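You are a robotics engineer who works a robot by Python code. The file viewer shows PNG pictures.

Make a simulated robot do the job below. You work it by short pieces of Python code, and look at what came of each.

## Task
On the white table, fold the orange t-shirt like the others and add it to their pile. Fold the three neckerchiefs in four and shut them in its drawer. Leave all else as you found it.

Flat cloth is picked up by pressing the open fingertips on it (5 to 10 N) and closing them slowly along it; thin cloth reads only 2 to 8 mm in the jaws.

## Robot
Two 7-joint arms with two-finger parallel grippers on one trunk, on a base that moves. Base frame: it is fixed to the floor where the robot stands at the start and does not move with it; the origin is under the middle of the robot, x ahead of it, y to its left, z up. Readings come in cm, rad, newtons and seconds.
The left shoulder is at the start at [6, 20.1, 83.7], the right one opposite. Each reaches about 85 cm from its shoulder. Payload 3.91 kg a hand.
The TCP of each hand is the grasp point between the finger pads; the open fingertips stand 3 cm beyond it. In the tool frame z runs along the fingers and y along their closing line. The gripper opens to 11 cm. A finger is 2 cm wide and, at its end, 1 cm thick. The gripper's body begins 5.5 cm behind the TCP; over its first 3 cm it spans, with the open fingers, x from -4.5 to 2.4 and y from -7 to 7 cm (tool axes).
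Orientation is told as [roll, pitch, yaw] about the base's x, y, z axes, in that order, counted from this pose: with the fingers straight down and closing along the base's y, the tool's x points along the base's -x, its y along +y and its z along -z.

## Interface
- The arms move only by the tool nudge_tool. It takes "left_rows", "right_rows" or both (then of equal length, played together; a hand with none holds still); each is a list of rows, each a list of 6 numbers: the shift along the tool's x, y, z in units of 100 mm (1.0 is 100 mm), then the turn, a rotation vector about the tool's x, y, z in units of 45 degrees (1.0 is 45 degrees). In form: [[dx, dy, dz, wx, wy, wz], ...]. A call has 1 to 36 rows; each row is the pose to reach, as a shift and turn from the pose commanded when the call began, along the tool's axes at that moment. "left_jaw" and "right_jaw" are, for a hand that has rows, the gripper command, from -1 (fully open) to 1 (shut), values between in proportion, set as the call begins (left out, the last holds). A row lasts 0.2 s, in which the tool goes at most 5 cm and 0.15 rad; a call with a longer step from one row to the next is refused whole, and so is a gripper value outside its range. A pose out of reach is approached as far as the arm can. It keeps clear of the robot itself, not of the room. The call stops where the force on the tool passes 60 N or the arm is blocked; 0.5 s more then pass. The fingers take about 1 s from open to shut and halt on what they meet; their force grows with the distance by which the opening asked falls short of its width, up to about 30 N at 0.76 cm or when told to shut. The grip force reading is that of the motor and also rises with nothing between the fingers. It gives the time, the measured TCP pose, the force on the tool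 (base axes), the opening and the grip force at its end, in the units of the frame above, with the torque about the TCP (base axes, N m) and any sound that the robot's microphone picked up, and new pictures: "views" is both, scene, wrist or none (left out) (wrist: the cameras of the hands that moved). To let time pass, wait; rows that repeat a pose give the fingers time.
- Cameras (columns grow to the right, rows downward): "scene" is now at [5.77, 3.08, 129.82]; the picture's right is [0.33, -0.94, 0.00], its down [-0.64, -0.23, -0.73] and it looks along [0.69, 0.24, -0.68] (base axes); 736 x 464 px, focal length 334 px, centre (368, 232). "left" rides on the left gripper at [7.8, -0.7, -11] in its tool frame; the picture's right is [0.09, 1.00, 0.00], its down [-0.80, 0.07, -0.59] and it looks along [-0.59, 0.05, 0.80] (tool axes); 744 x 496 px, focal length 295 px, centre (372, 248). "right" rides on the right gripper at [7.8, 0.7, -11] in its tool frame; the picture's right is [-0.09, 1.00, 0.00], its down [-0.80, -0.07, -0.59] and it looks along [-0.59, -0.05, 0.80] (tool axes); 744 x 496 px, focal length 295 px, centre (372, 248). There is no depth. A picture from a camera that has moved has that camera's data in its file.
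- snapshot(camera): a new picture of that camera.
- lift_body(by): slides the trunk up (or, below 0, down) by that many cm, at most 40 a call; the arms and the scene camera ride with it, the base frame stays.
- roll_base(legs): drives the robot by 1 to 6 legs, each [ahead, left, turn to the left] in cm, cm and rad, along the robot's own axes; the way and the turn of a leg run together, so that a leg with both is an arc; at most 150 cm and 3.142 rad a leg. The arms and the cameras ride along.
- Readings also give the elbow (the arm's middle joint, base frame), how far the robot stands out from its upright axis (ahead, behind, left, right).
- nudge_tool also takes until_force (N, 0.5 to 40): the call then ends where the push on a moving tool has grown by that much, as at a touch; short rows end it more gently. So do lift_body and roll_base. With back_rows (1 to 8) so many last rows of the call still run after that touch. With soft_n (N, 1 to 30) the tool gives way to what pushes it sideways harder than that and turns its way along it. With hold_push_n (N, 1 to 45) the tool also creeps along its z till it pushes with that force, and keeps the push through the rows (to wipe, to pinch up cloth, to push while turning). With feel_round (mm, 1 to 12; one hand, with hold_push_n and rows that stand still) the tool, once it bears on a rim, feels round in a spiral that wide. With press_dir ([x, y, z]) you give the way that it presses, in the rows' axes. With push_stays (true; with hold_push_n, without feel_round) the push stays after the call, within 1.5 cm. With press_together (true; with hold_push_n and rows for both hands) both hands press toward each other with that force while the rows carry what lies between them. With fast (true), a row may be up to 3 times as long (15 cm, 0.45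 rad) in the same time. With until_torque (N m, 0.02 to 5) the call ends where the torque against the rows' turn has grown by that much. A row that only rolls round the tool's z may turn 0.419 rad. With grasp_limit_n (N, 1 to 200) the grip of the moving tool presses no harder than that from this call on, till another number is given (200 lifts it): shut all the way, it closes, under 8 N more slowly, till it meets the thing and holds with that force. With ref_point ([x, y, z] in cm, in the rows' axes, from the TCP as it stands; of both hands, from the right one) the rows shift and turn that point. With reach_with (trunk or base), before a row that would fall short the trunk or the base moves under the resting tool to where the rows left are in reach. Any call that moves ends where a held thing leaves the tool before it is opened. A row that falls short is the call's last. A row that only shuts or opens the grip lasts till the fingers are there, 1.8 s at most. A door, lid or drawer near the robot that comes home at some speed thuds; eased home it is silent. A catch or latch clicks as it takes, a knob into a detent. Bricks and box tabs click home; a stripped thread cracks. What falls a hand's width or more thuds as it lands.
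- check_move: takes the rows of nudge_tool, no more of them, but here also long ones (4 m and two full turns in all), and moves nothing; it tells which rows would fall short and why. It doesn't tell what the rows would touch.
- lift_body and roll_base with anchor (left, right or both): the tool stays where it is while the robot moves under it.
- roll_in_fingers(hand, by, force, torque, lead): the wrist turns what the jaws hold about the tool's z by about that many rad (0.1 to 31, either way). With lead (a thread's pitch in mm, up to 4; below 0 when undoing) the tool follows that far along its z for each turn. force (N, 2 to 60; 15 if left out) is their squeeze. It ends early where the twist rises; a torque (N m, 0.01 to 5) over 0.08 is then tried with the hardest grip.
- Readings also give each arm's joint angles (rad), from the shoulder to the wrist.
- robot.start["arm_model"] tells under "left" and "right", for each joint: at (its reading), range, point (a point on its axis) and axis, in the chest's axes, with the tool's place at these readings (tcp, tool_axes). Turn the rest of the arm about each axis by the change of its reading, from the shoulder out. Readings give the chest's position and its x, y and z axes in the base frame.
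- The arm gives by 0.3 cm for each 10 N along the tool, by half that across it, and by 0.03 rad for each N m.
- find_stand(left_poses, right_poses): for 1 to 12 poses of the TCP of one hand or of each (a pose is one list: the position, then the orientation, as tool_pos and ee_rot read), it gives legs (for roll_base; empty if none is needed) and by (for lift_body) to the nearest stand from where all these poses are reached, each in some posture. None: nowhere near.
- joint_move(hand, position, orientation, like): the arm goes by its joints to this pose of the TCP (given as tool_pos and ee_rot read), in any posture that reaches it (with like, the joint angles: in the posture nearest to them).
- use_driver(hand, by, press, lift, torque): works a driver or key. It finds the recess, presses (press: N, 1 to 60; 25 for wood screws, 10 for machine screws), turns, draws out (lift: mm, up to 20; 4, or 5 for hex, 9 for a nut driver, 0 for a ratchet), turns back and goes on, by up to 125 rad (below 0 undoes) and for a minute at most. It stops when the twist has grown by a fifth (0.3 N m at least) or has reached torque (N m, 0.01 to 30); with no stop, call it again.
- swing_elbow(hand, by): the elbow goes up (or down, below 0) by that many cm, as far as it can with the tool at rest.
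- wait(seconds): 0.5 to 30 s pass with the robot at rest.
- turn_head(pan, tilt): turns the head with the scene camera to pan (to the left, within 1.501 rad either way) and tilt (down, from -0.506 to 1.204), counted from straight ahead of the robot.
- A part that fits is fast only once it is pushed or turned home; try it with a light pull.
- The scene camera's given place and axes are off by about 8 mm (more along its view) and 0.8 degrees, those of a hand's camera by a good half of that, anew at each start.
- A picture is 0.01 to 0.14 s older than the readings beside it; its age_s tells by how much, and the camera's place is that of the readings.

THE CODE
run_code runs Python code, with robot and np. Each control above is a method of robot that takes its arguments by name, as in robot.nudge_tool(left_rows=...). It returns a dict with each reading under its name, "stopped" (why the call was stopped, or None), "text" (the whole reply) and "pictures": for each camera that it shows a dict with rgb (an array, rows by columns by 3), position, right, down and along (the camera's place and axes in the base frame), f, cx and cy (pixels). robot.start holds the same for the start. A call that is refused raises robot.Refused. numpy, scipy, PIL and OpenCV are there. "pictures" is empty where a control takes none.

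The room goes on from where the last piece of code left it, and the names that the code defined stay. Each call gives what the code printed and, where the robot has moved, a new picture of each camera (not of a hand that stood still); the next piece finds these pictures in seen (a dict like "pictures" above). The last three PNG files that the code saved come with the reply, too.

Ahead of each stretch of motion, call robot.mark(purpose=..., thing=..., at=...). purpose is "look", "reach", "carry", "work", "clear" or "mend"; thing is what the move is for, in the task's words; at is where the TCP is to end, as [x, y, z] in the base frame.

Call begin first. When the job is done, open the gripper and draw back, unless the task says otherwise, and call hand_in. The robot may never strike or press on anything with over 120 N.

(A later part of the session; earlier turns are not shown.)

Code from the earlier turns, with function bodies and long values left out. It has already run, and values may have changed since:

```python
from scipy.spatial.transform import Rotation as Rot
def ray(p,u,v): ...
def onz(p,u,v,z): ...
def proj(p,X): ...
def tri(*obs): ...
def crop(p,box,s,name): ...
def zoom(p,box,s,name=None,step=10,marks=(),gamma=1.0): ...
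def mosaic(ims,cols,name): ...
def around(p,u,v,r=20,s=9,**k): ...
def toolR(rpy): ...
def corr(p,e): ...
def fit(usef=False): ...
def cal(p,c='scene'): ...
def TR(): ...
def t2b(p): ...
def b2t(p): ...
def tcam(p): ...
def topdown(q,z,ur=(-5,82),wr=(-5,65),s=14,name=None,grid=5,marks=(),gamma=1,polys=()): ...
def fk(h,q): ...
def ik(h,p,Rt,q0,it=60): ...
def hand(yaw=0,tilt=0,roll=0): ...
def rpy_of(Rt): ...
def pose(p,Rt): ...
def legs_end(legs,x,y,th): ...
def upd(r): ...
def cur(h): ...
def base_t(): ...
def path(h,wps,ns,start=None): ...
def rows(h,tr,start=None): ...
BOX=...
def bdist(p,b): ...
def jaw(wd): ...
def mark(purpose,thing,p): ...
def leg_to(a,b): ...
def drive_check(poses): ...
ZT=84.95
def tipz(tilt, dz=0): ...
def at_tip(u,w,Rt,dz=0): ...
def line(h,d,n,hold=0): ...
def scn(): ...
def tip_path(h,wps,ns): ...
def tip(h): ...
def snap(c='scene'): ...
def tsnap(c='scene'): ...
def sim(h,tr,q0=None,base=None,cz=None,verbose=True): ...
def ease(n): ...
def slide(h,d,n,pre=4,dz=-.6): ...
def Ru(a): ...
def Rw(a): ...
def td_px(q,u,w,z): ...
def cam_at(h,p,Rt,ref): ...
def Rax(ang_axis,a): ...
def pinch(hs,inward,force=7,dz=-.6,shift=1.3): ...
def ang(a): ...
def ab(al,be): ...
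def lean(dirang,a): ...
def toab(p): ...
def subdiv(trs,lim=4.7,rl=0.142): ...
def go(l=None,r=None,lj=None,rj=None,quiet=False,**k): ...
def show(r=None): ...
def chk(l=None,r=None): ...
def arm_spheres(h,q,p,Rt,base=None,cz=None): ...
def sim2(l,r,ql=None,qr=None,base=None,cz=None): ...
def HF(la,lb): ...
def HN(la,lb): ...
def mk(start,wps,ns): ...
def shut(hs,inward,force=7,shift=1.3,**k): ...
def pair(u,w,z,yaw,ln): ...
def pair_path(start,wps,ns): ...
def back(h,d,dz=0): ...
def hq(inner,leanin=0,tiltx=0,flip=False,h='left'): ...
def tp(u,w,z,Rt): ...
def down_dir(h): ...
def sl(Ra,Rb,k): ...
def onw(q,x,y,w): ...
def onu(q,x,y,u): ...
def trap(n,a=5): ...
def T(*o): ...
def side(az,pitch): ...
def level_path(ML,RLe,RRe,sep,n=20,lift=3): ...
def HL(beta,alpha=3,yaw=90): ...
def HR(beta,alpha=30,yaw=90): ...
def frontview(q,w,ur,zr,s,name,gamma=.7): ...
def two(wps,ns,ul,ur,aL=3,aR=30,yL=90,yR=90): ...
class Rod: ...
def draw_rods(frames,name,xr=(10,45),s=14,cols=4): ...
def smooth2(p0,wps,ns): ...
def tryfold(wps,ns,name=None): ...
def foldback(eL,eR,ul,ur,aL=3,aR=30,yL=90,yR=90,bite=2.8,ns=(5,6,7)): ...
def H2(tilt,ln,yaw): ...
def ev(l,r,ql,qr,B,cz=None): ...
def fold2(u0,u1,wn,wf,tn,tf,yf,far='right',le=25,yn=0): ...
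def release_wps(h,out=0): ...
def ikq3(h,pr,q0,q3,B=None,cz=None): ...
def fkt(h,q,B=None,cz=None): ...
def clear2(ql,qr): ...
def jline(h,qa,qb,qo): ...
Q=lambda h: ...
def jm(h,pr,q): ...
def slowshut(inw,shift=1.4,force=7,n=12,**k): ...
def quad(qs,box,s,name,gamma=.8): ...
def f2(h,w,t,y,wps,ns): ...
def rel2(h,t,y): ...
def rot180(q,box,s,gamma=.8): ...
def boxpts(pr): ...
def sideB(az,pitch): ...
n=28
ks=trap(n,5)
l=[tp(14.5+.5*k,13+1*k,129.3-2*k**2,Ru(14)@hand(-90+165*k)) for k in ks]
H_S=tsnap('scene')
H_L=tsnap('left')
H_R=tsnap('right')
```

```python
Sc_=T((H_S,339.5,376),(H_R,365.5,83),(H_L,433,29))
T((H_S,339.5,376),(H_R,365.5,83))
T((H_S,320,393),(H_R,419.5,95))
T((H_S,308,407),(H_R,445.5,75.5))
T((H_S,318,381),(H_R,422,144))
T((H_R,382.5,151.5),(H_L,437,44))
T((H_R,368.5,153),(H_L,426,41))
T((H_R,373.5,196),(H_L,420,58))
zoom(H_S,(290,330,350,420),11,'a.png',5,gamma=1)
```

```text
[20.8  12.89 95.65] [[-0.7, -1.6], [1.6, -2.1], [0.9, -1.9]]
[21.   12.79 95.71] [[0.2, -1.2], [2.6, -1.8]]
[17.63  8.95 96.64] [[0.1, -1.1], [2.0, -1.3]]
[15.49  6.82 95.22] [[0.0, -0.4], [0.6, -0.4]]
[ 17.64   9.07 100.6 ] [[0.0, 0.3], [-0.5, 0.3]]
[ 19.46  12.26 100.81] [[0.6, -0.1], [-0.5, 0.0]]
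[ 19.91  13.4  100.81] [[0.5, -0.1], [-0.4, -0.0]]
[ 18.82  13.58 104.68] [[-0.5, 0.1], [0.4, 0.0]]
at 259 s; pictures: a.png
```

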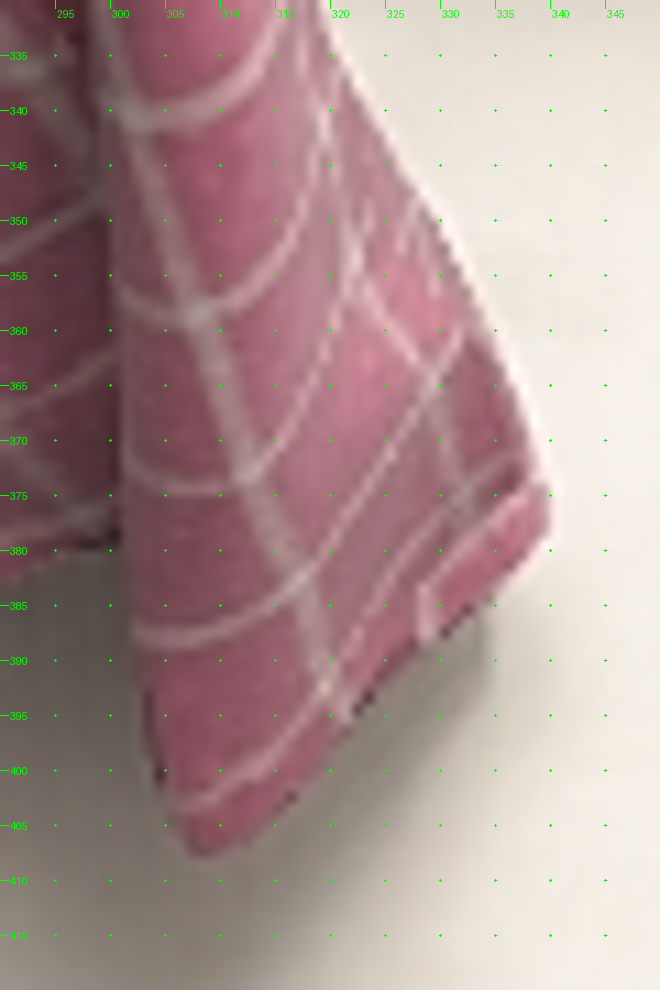

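```python
n=12; ks=trap(n,4)
l=[tp(15,14+2*k,127.3+.8*k+1.2*np.sin(np.pi*k),Ru(14)@hand(75-40*k)) for k in ks]
r=path('right',[tp(27,11.5,99,sideB(183,10))],[n])
sim2(l,r)
mark('reach','side corner of the pink neckerchief',r[-1][0])
go(l+[l[-1]]*4,r+[r[-1]]*4,rj=jaw(2.6))
```

```text
left ikerr 0.00 reach 47..49 dq 0.09 j6 1.53..1.59 {} q [-0.1   0.17  0.58  1.46 -0.52  1.56  1.25]
right ikerr 0.00 reach 29..34 dq 0.02 j6 0.45..0.61 {} q [ 0.86  1.14  0.82  2.04  0.43  0.61 -2.28]
arms (26.9, 'fi', 'fi', 0) j7 [ 1.25 -2.28] [ 1.94 -2.25]
left tip [14.95 15.95 43.15] ytr [36. 11. -8.] F [-0.1 -0.3 -0.1] jaw 0.18 18.0 elb [ -4. -14. 145.] q [-0.1   0.16  0.56  1.46 -0.51  1.56  1.24]
right tip [26.99 11.44 14.08] ytr [92. 80.  1.] F [-0.3  0.9  0.9] jaw 2.55 0.0 elb [ 74.   0. 119.] q [ 0.85  1.15  0.83  2.04  0.42  0.59 -2.27]
t 262.0 base [ 27.215 -25.563   1.572] chest z 113.55
at 262 s; pictures: scene, right, left
```

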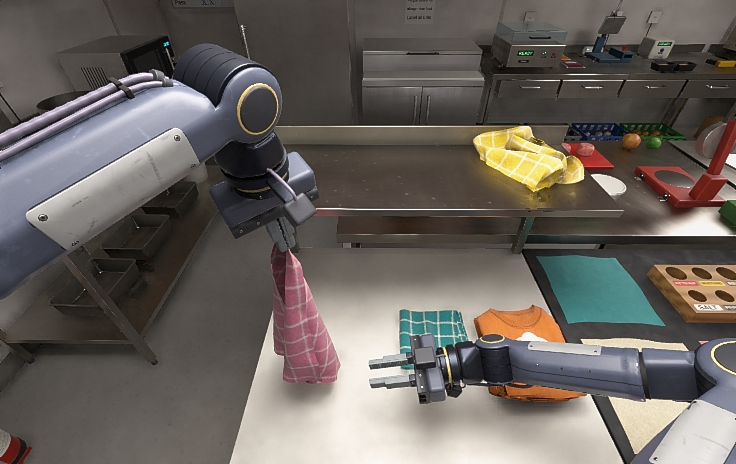

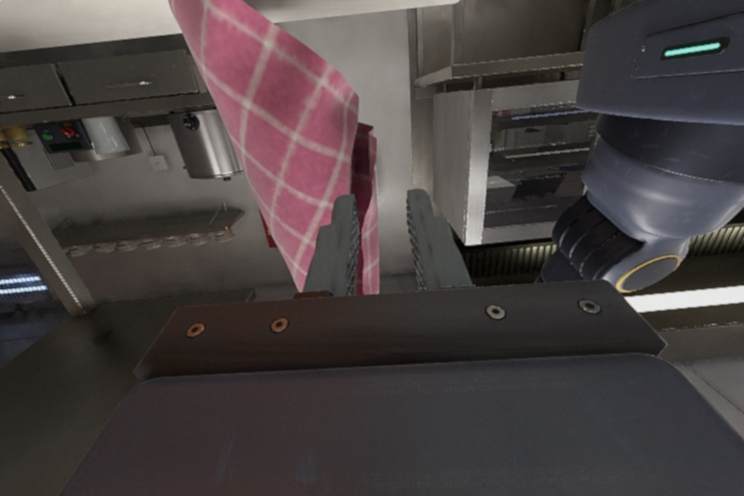

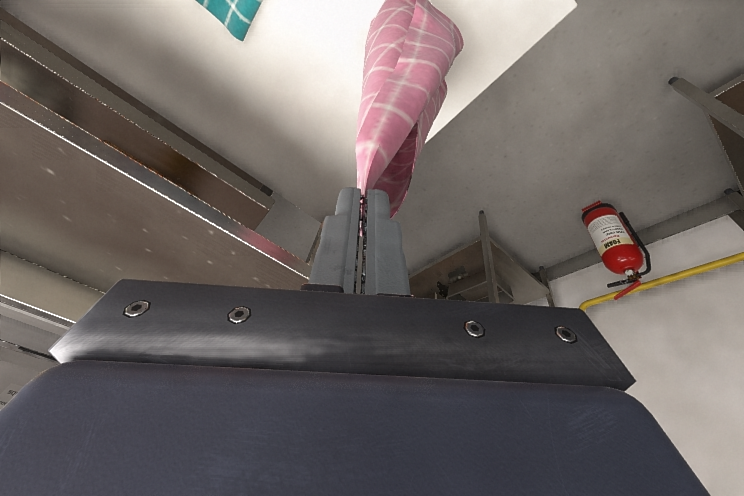

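```python
H_S=tsnap('scene');H_L=tsnap('left');H_R=tsnap('right')
zoom(H_S,(250,300,390,430),7.5,'a.png',10,gamma=.9)
zoom(H_R,(240,0,520,300),3.8,'b.png',20,gamma=.8)
zoom(H_L,(340,0,520,200),5,'c.png',10,gamma=1.3)
```

```text
at 263 s; pictures: a.png, b.png, c.png
```

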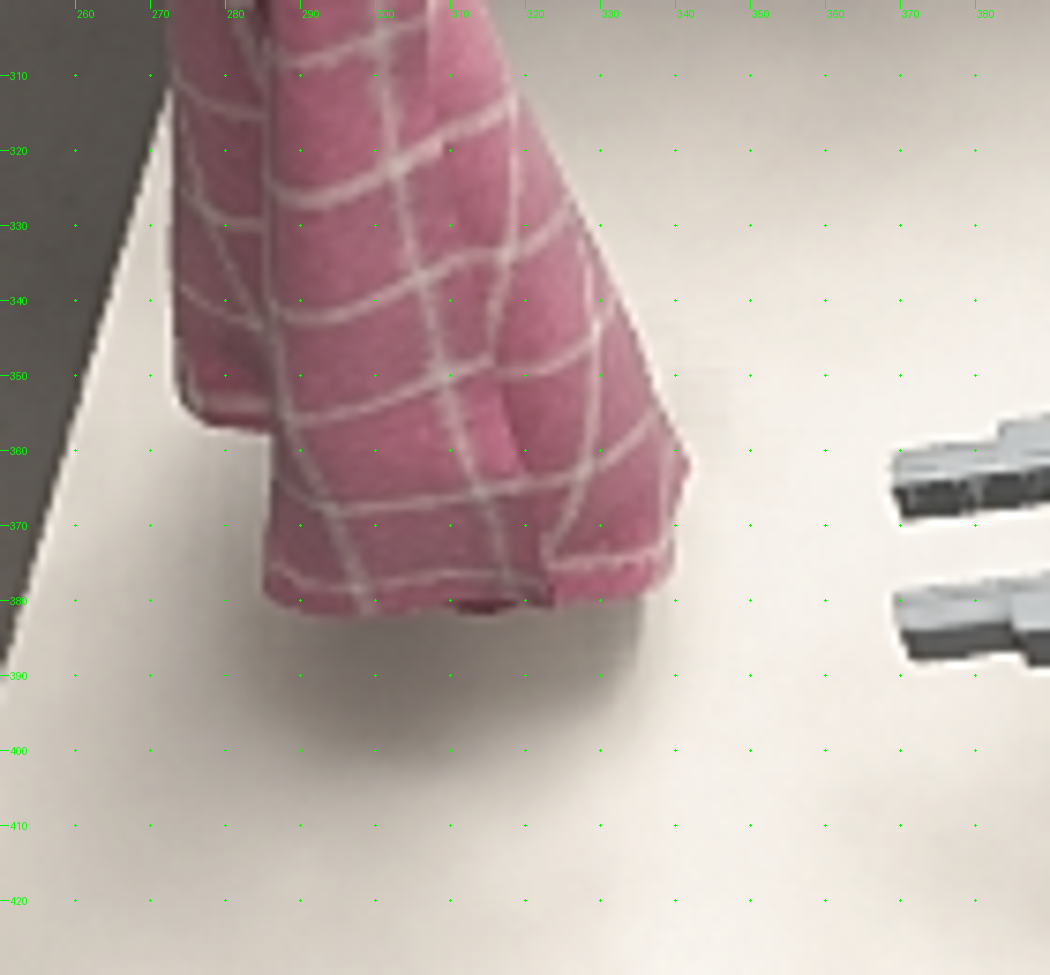

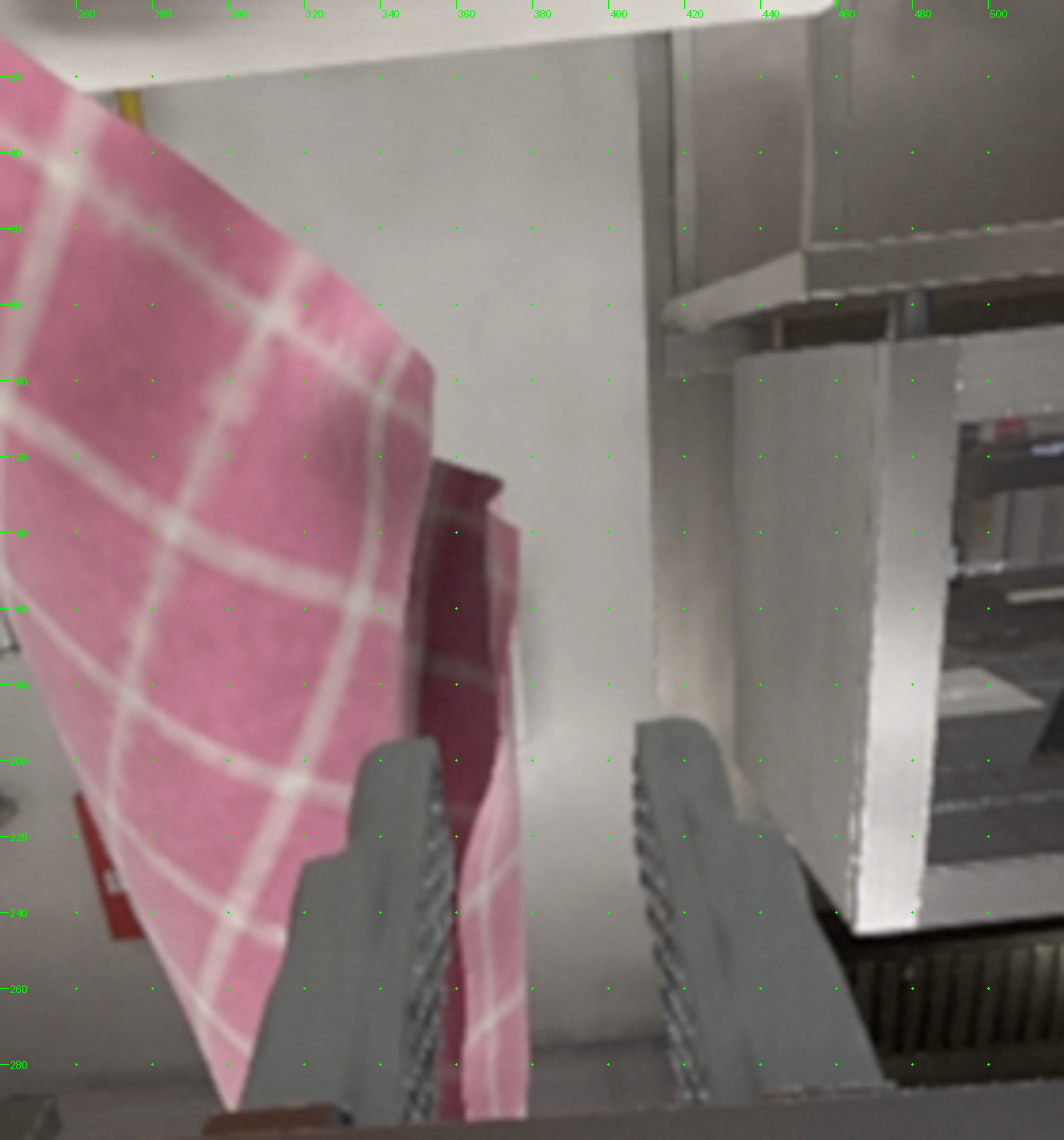

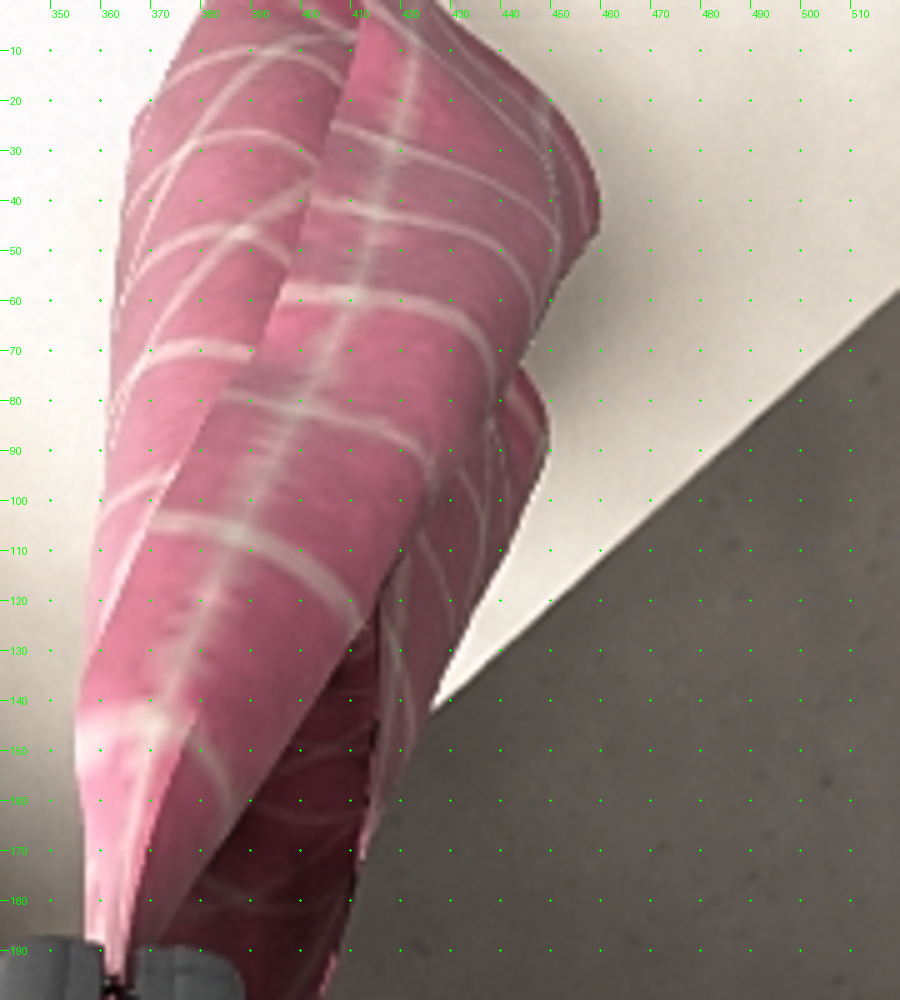

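```python
T((H_S,323.5,381),(H_R,368,133));T((H_S,323.5,381),(H_R,376.5,140));T((H_S,323.5,381),(H_R,372,127))
T((H_S,320.5,365),(H_R,373,180));T((H_S,316,349),(H_R,362,238),(H_L,406,25.5));T((H_S,309,350),(H_R,367,234),(H_L,418,28))
print('sheet');T((H_S,323,375),(H_R,341,104));T((H_S,338,373),(H_R,311,84));T((H_S,328,363),(H_R,334,158));T((H_S,316,349),(H_R,317,207))
zoom(H_R,(330,100,400,260),7,'b.png',10,gamma=.7)
```

```text
[17.94 11.57 96.04] [[0.1, -1.1], [2.2, -1.4]]
[18.04 11.1  96.66] [[0.0, -0.2], [0.5, -0.3]]
[17.91 11.44 95.75] [[-0.0, 0.3], [-0.5, 0.3]]
[ 17.6   12.05 100.03] [[-0.3, 2.4], [-4.2, 2.8]]
[ 17.27  13.14 105.05] [[0.3, -1.1], [0.3, -0.8], [1.2, -1.3]]
[ 16.17  12.65 105.24] [[0.8, -0.2], [0.6, -0.2], [0.9, 1.2]]
sheet
[17.39 13.57 93.96] [[-0.0, 0.1], [-0.2, 0.1]]
[20.3  14.96 92.56] [[0.1, -0.9], [2.3, -1.7]]
[18.66 14.41 97.54] [[0.1, -0.6], [1.3, -0.9]]
[ 16.76  16.03 101.44] [[1.7, -4.6], [8.3, -6.1]]
at 263 s; pictures: b.png
```

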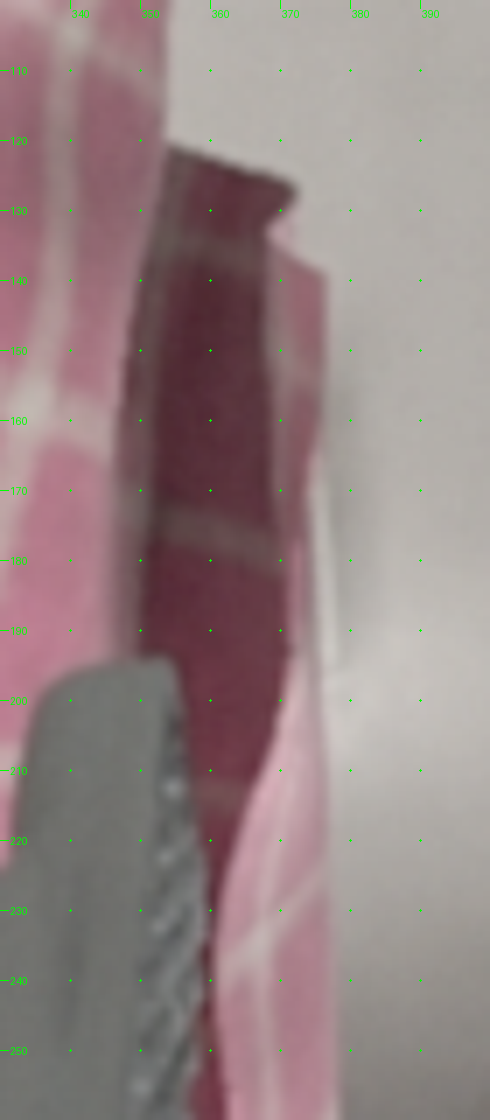

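```python
RG=sideB(180,4)
r=path('right',[tp(21,11.0,98.3,RG),tp(15.4,11.05,98.1,RG)],[4,5])
sim('right',r)
mark('reach','side corner of the pink neckerchief',r[-1][0])
go(None,r,rj=jaw(2.2))
a=tsnap('right');b=tsnap('scene')
zoom(a,(260,80,500,300),4,'a.png',20,gamma=.7);zoom(b,(260,320,380,410),8,'b.png',10,gamma=.8)
```

```text
right ikerr 0.00 reach 34..35 dq 0.06 j6 0.25..0.54 {'top': (3.4, 'cam', 8)} q [ 0.71  1.52  0.93  2.01  0.48  0.25 -2.41]
left tip [14.9  15.94 43.14] ytr [36. 11. -8.] F [ 0.  -0.4  0. ] jaw 0.18 17.8 elb [ -4. -14. 145.] q [-0.1   0.16  0.56  1.46 -0.51  1.56  1.24]
right tip [15.34 11.09 13.18] ytr [90. 86. -0.] F [-0.6  0.9  0.9] jaw 2.15 0.0 elb [ 69.   6. 107.] q [ 0.7   1.53  0.93  2.01  0.48  0.24 -2.41]
t 264.8 base [ 27.215 -25.563   1.572] chest z 113.55
at 265 s; pictures: scene, right, a.png, b.png
```

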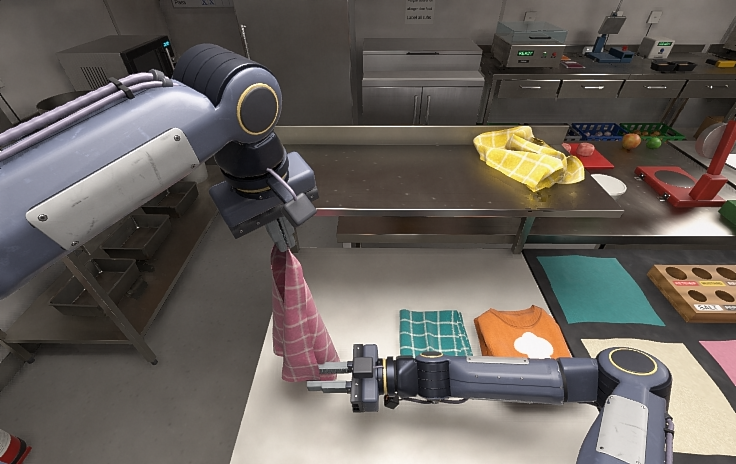

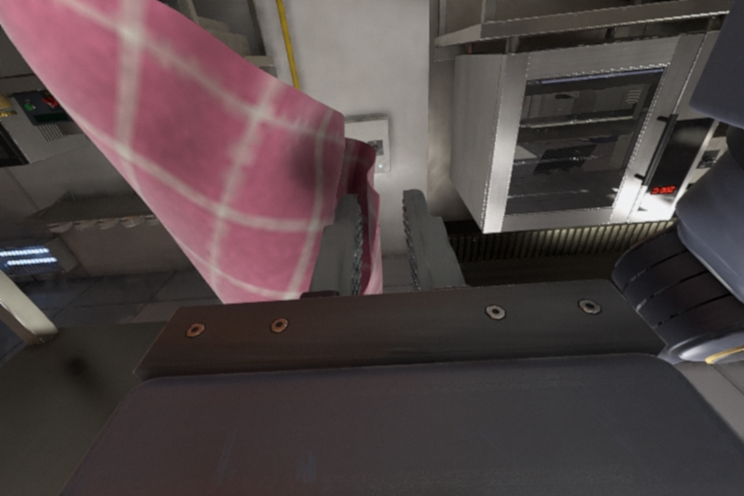

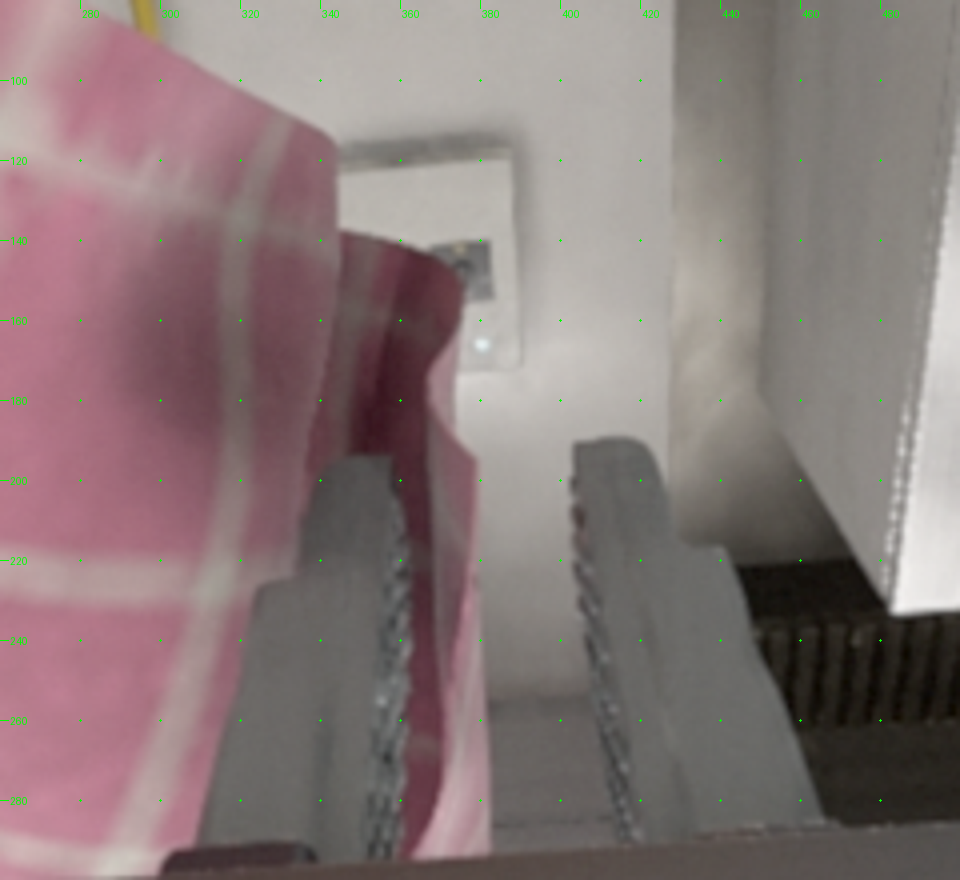

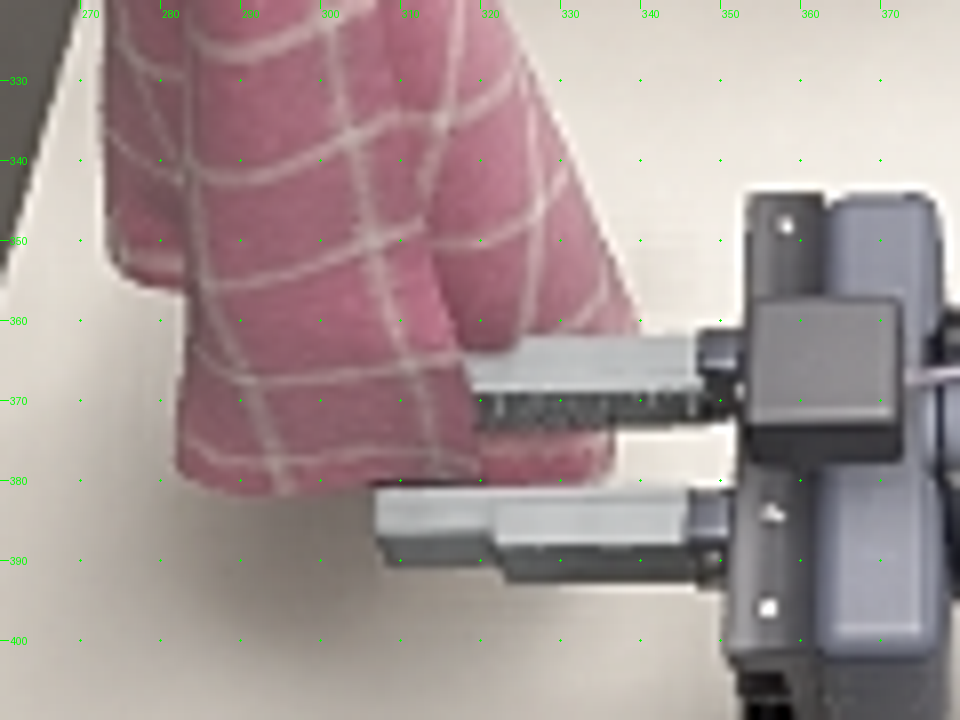

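```python
go(None,line('right',[-.45,-.15,0],2,3),rj=1,grasp_limit_n=22)
def level_path(ML,RLe,RRe,sep,n=20,lift=3):
    pl,Rl=cur('left');pr,Rr=cur('right'); tl=pl+Rl@[0,0,3.];tr_=pr+Rr@[0,0,3.]
    M0_=(tl+tr_)/2; d0=tr_-tl; s0=np.linalg.norm(d0); d0/=s0
    rv=np.cross(d0,[1,0,0]); rv=rv/np.linalg.norm(rv)*np.arccos(d0[0])
    l=[];r=[]
    for k in trap(n,4):
        M=M0_+(np.array(ML)-M0_)*k+[0,0,lift*np.sin(np.pi*k)]; d=Rot.from_rotvec(rv*k).apply(d0); s=s0+(sep-s0)*k-.8*np.sin(np.pi*k)
        l.append(tp(*(M-d*s/2),sl(Rl,RLe,k))); r.append(tp(*(M+d*s/2),sl(Rr,RRe,k)))
    return l,r,s0
l,r,s0=level_path([17.5,8,120],HL(15,72),HR(15,0),29.6); print(s0)
sim2(l,r); print(robot.check_move(left_rows=rows('left',l),right_rows=rows('right',r))['text'])
```

```text
left tip [14.91 15.94 43.14] ytr [36. 11. -8.] F [ 0.1 -0.5 -0.1] jaw 0.18 17.9 elb [ -4. -14. 145.] q [-0.1   0.16  0.56  1.46 -0.51  1.56  1.24]
right tip [14.9  10.96 13.17] ytr [93. 86. -3.] F [-0.4  0.7  1. ] jaw 0.18 18.0 elb [ 68.   6. 107.] q [ 0.7   1.55  0.94  2.01  0.48  0.23 -2.42]
t 266.6 base [ 27.215 -25.563   1.572] chest z 113.55
30.38146192662451
left ikerr 0.00 reach 40..50 dq 0.10 j6 1.56..1.74 {} q [ 0.65  0.12 -0.02  1.84  0.75  1.74  0.6 ]
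right ikerr 0.00 reach 28..39 dq 0.20 j6 0.14..1.34 {'top': (3.8, 'cam', 0)} q [-0.25  0.12  0.64  1.85 -0.51  1.34 -0.57]
arms (23.9, 'sh', 'bo', 5) j7 [ 0.6  -2.41] [ 1.24 -0.57]
every row is in reach
at 267 s; pictures: scene, right
```

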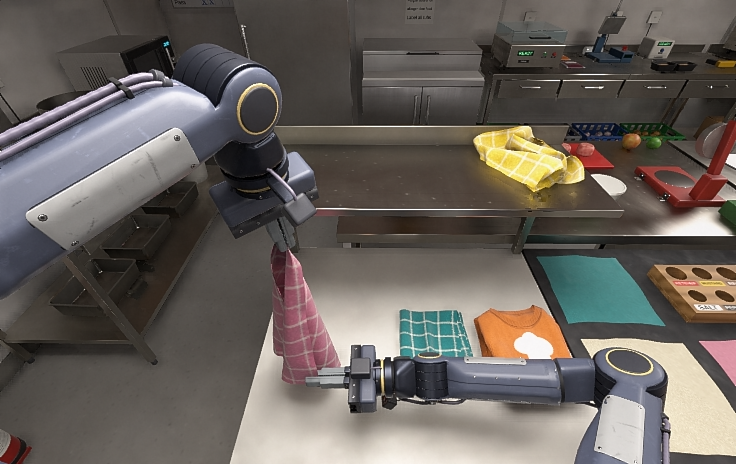

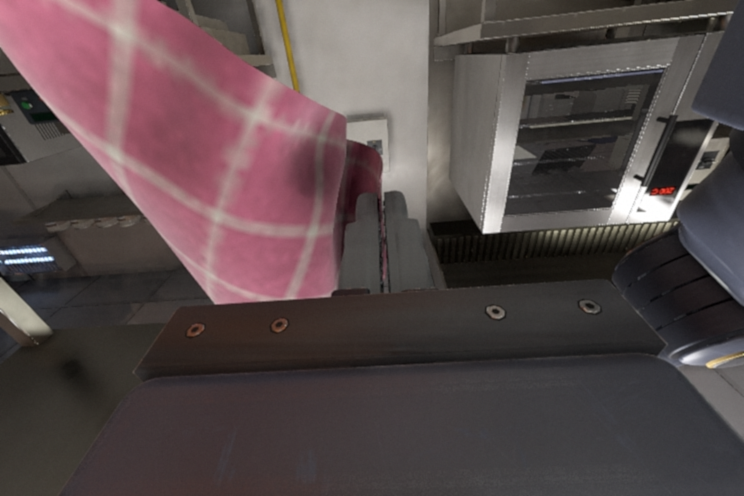

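```python
l,r,s0=level_path([17.3,4.5,120],HL(15,72),HR(15,0),29.6,n=22)
ks=trap(22,4); l=[(p+[0,0,.4*k],R) for (p,R),k in zip(l,ks)]; r=[(p-[0,0,.4*k],R) for (p,R),k in zip(r,ks)]
sim2(l,r)
mark('work','spread the pink neckerchief',l[-1][0])
go(l+[l[-1]]*3,r+[r[-1]]*3)
```

```text
left ikerr 0.00 reach 38..50 dq 0.09 j6 1.56..1.79 {} q [ 0.63  0.04 -0.11  1.91  0.71  1.79  0.55]
right ikerr 0.00 reach 27..37 dq 0.19 j6 0.12..1.34 {'top': (3.8, 'cam', 0)} q [-0.14  0.06  0.82  1.92 -0.47  1.34 -0.5 ]
arms (22.8, 'sh', 'bo', 21) j7 [ 0.55 -2.41] [ 1.24 -0.5 ]
left tip [ 2.47  4.61 35.43] ytr [ 51. -67. -41.] F [-0.3 -0.6 -0.2] jaw 0.18 17.9 elb [ -5. -18. 145.] q [ 0.62  0.05 -0.13  1.9   0.71  1.8   0.55]
right tip [31.92  4.52 34.73] ytr [ 90.  -0. -15.] F [ 0.1  0.3 -0.6] jaw 0.18 18.2 elb [ 59. -17. 145.] q [-0.19  0.08  0.78  1.91 -0.48  1.35 -0.49]
t 272.6 base [ 27.215 -25.563   1.572] chest z 113.55
at 273 s; pictures: scene, right, left
```

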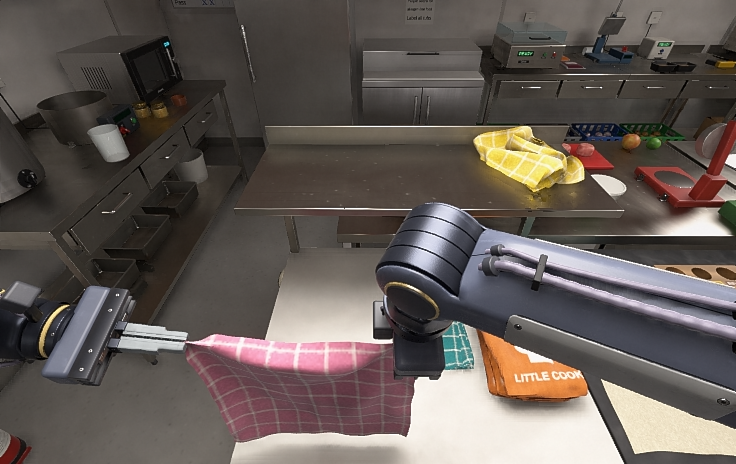

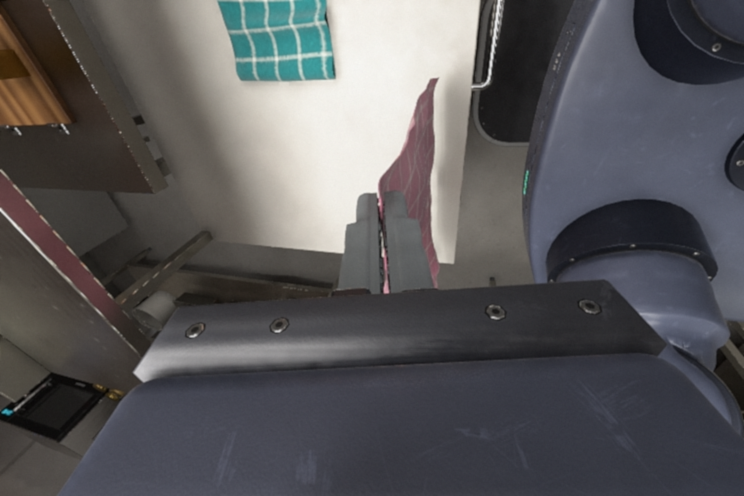

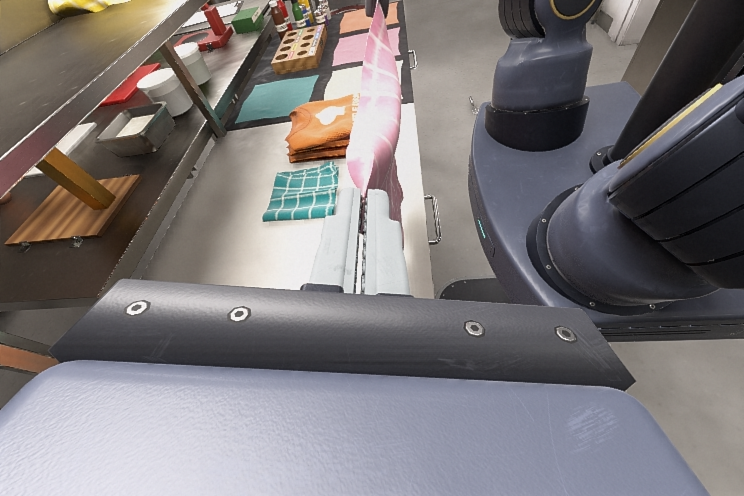

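```python
H_S=tsnap('scene')
frontview(H_S,4.5,(-5,41),(83,126),22,'a.png',gamma=.8)
```

```text
at 274 s; pictures: a.png
```

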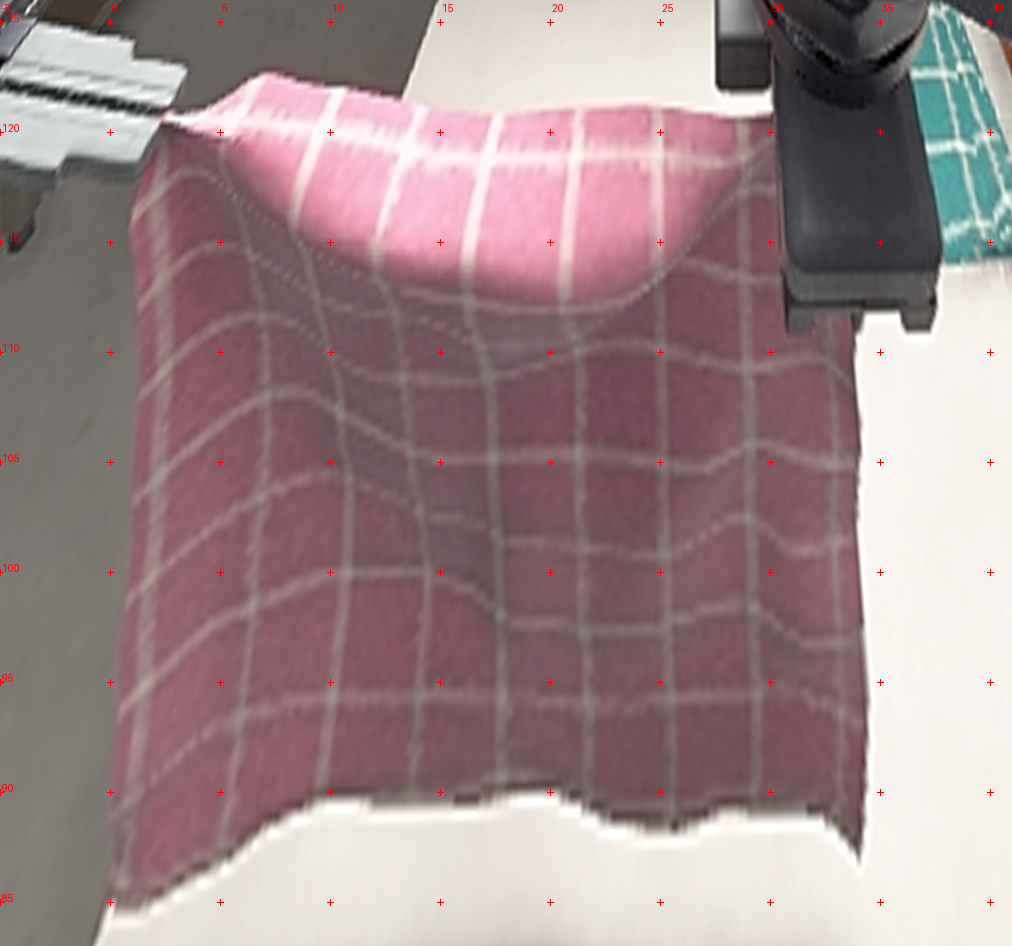

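```python
W=[(9.5,31,20),(18.5,23.5,32),(29,17,40)]
l=tip_path('left',[(2.3,w,h+.4,HL(b,72)) for w,h,b in W],[5,6,8]); r=tip_path('right',[(32.4,w,h-.4,HR(b*.8,0)) for w,h,b in W],[5,6,8])
sim2(l,r)
mark('work','fold the pink neckerchief',l[-1][0])
go(l+[l[-1]]*2,r+[r[-1]]*2)
K_S=tsnap('scene');K_L=tsnap('left');K_R=tsnap('right')
topdown(K_S,ZT+.15,(-4,54),(0,42),22,'a.png',gamma=.9)
```

```text
left ikerr 0.00 reach 38..52 dq 0.06 j6 1.48..1.78 {} q [ 0.56  0.88 -0.    1.29  0.92  1.48  0.1 ]
right ikerr 0.00 reach 35..40 dq 0.08 j6 0.75..1.32 {} q [-0.14  0.69  0.39  1.82 -1.38  0.75 -0.16]
arms (22.9, 'sh', 'bo', 0) j7 [ 0.1  -0.51] [ 0.53 -0.16]
left tip [ 2.3  29.   17.44] ytr [ 27. -47. -70.] F [-0.1 -0.6  0.3] jaw 0.18 17.8 elb [-14.   2. 129.] q [0.61 0.88 0.08 1.29 0.88 1.45 0.12]
right tip [32.53 29.04 16.6 ] ytr [ 90.  -0. -32.] F [-0.2  0.3  0.1] jaw 0.18 18.2 elb [ 54.   1. 139.] q [-0.15  0.69  0.39  1.82 -1.38  0.76 -0.16]
t 278.5 base [ 27.215 -25.563   1.572] chest z 113.56
at 279 s; pictures: scene, right, left, a.png
```

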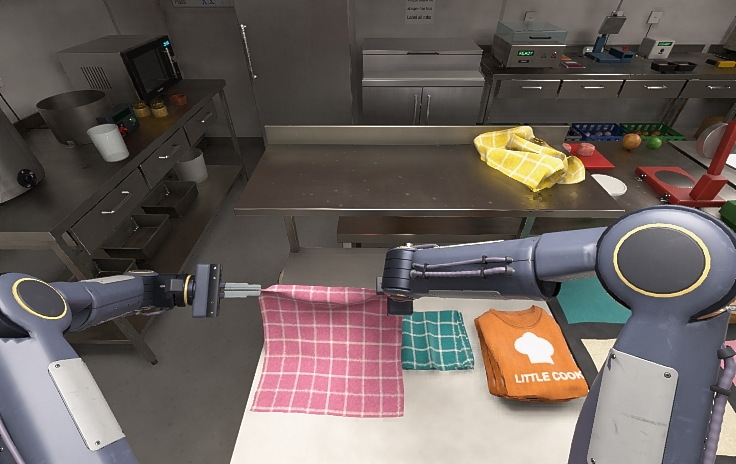

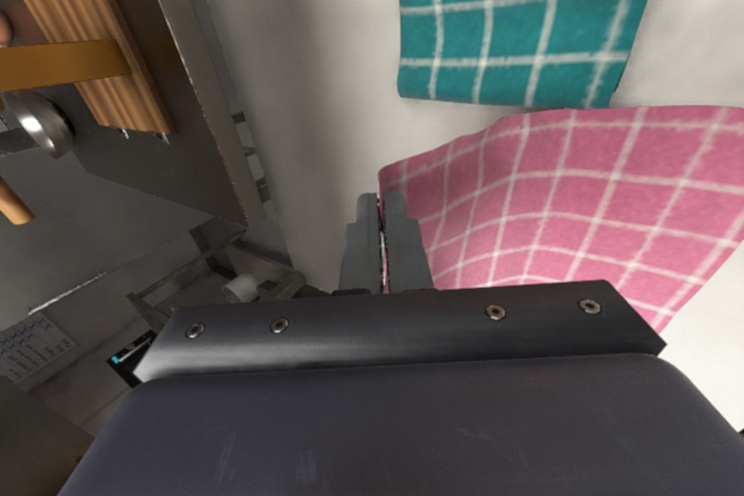

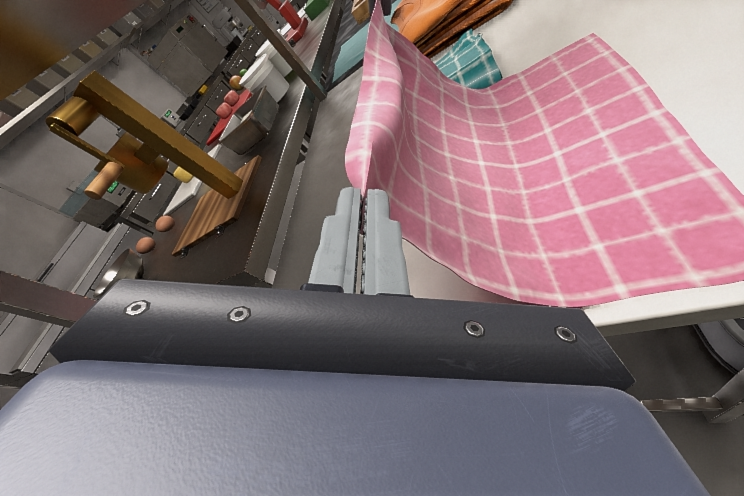

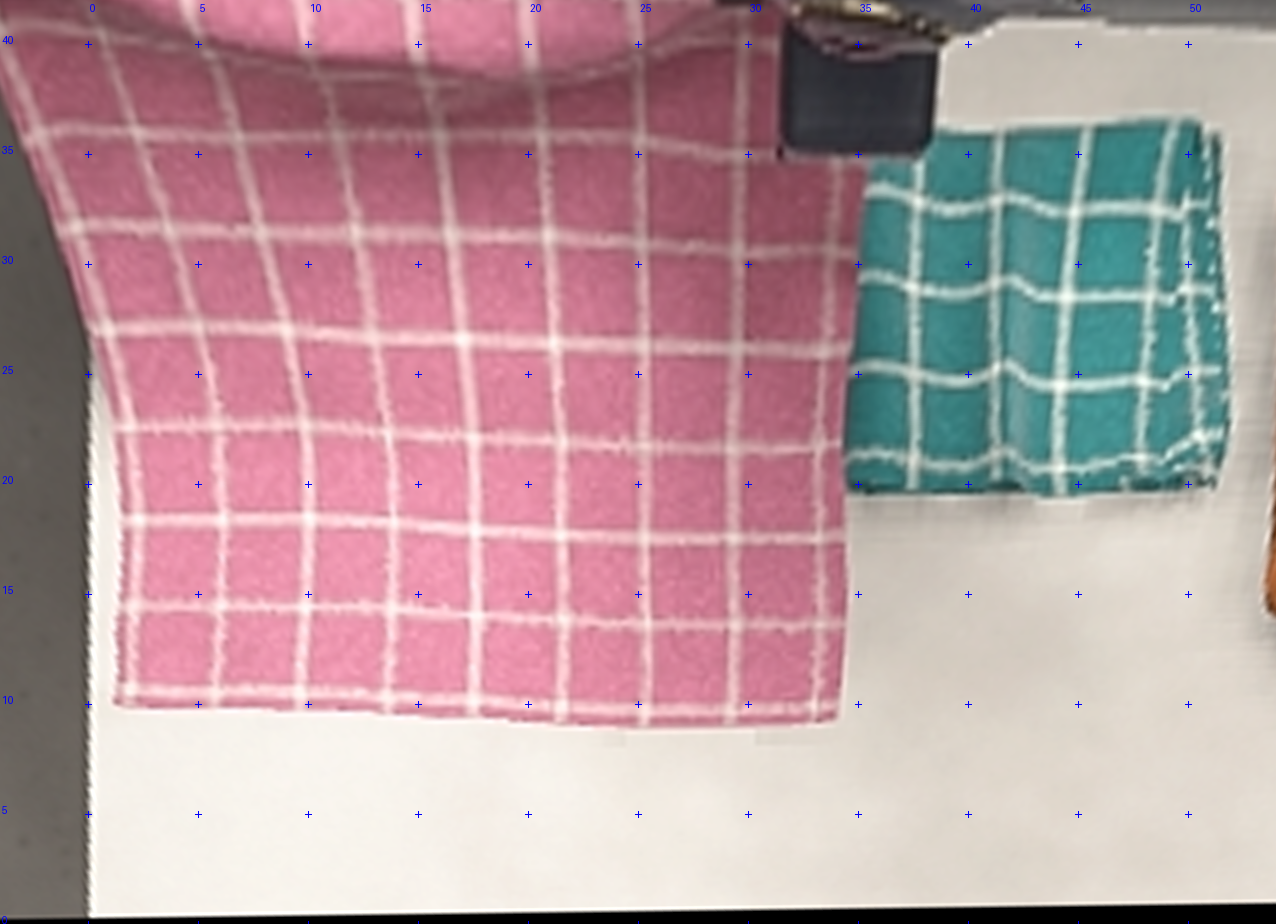

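```python
eL,eR=9.95,9.2
l=tip_path('left',[(2.3,eL+12.6,12.7,HL(48,80)),(2.4,eL+6.1,6.5,HL(58,84)),(2.45,eL+1.45,1.95,HL(68,84))],[5,6,7])
r=tip_path('right',[(32.55,eR+13,12.2,HR(37,0)),(32.55,eR+6.8,6.2,HR(42,0)),(32.5,eR+2.5,1.75,HR(44,0))],[5,6,7])
sim2(l,r); print(robot.check_move(left_rows=rows('left',l),right_rows=rows('right',r))['text'])
print(min(bdist(c,BOX['top']) for pr in l for c in boxpts(pr)),min(bdist(c,BOX['top']) for pr in r for c in boxpts(pr)))
```

```text
left ikerr 0.00 reach 48..51 dq 0.07 j6 1.46..1.53 {} q [ 0.95  1.18  0.1   1.49  0.65  1.49 -0.84]
right ikerr 0.00 reach 23..38 dq 0.12 j6 0.71..1.31 {'top': (3.6, 'body', 17)} q [-0.31  1.18  0.27  2.41 -2.4   1.31  1.21]
arms (19.9, 'sh', 'wr', 17) j7 [-0.84 -0.05] [0.05 1.21]
every row is in reach
5.457884229599834 3.0017797096655414
at 279 s; pictures: scene
```

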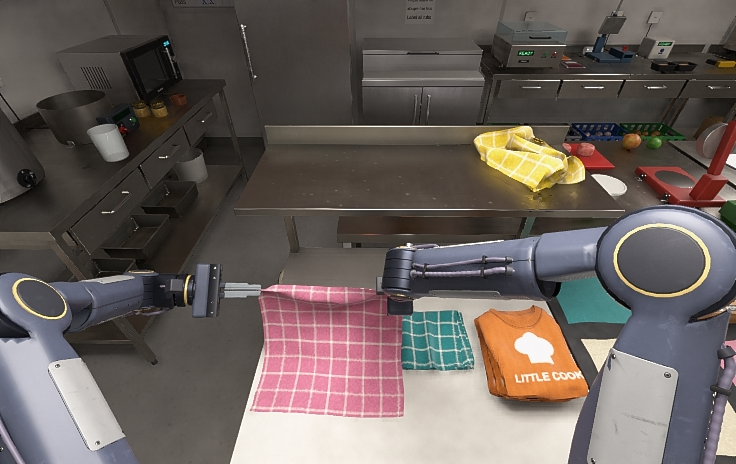

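```python
mark('work','fold the pink neckerchief',r[-1][0])
go(l+[l[-1]],r+[r[-1]])
K_S=tsnap('scene');K_L=tsnap('left');K_R=tsnap('right')
topdown(K_S,ZT+.4,(-4,44),(2,32),28,'a.png',gamma=.9)
```

```text
left tip [ 2.41 11.42  1.94] ytr [  7. -22. -87.] F [-0.5 -0.9  0.1] jaw 0.18 18.0 elb [-21.  -2. 117.] q [ 0.96  1.17  0.11  1.5   0.64  1.48 -0.83]
right tip [32.4  11.65  1.78] ytr [ 90.  -0. -44.] F [-0.1  0.6 -0.3] jaw 0.18 18.6 elb [ 44.  10. 129.] q [-0.3   1.17  0.29  2.4  -2.38  1.31  1.19]
t 282.6 base [ 27.215 -25.563   1.572] chest z 113.54
at 283 s; pictures: scene, right, left, a.png
```

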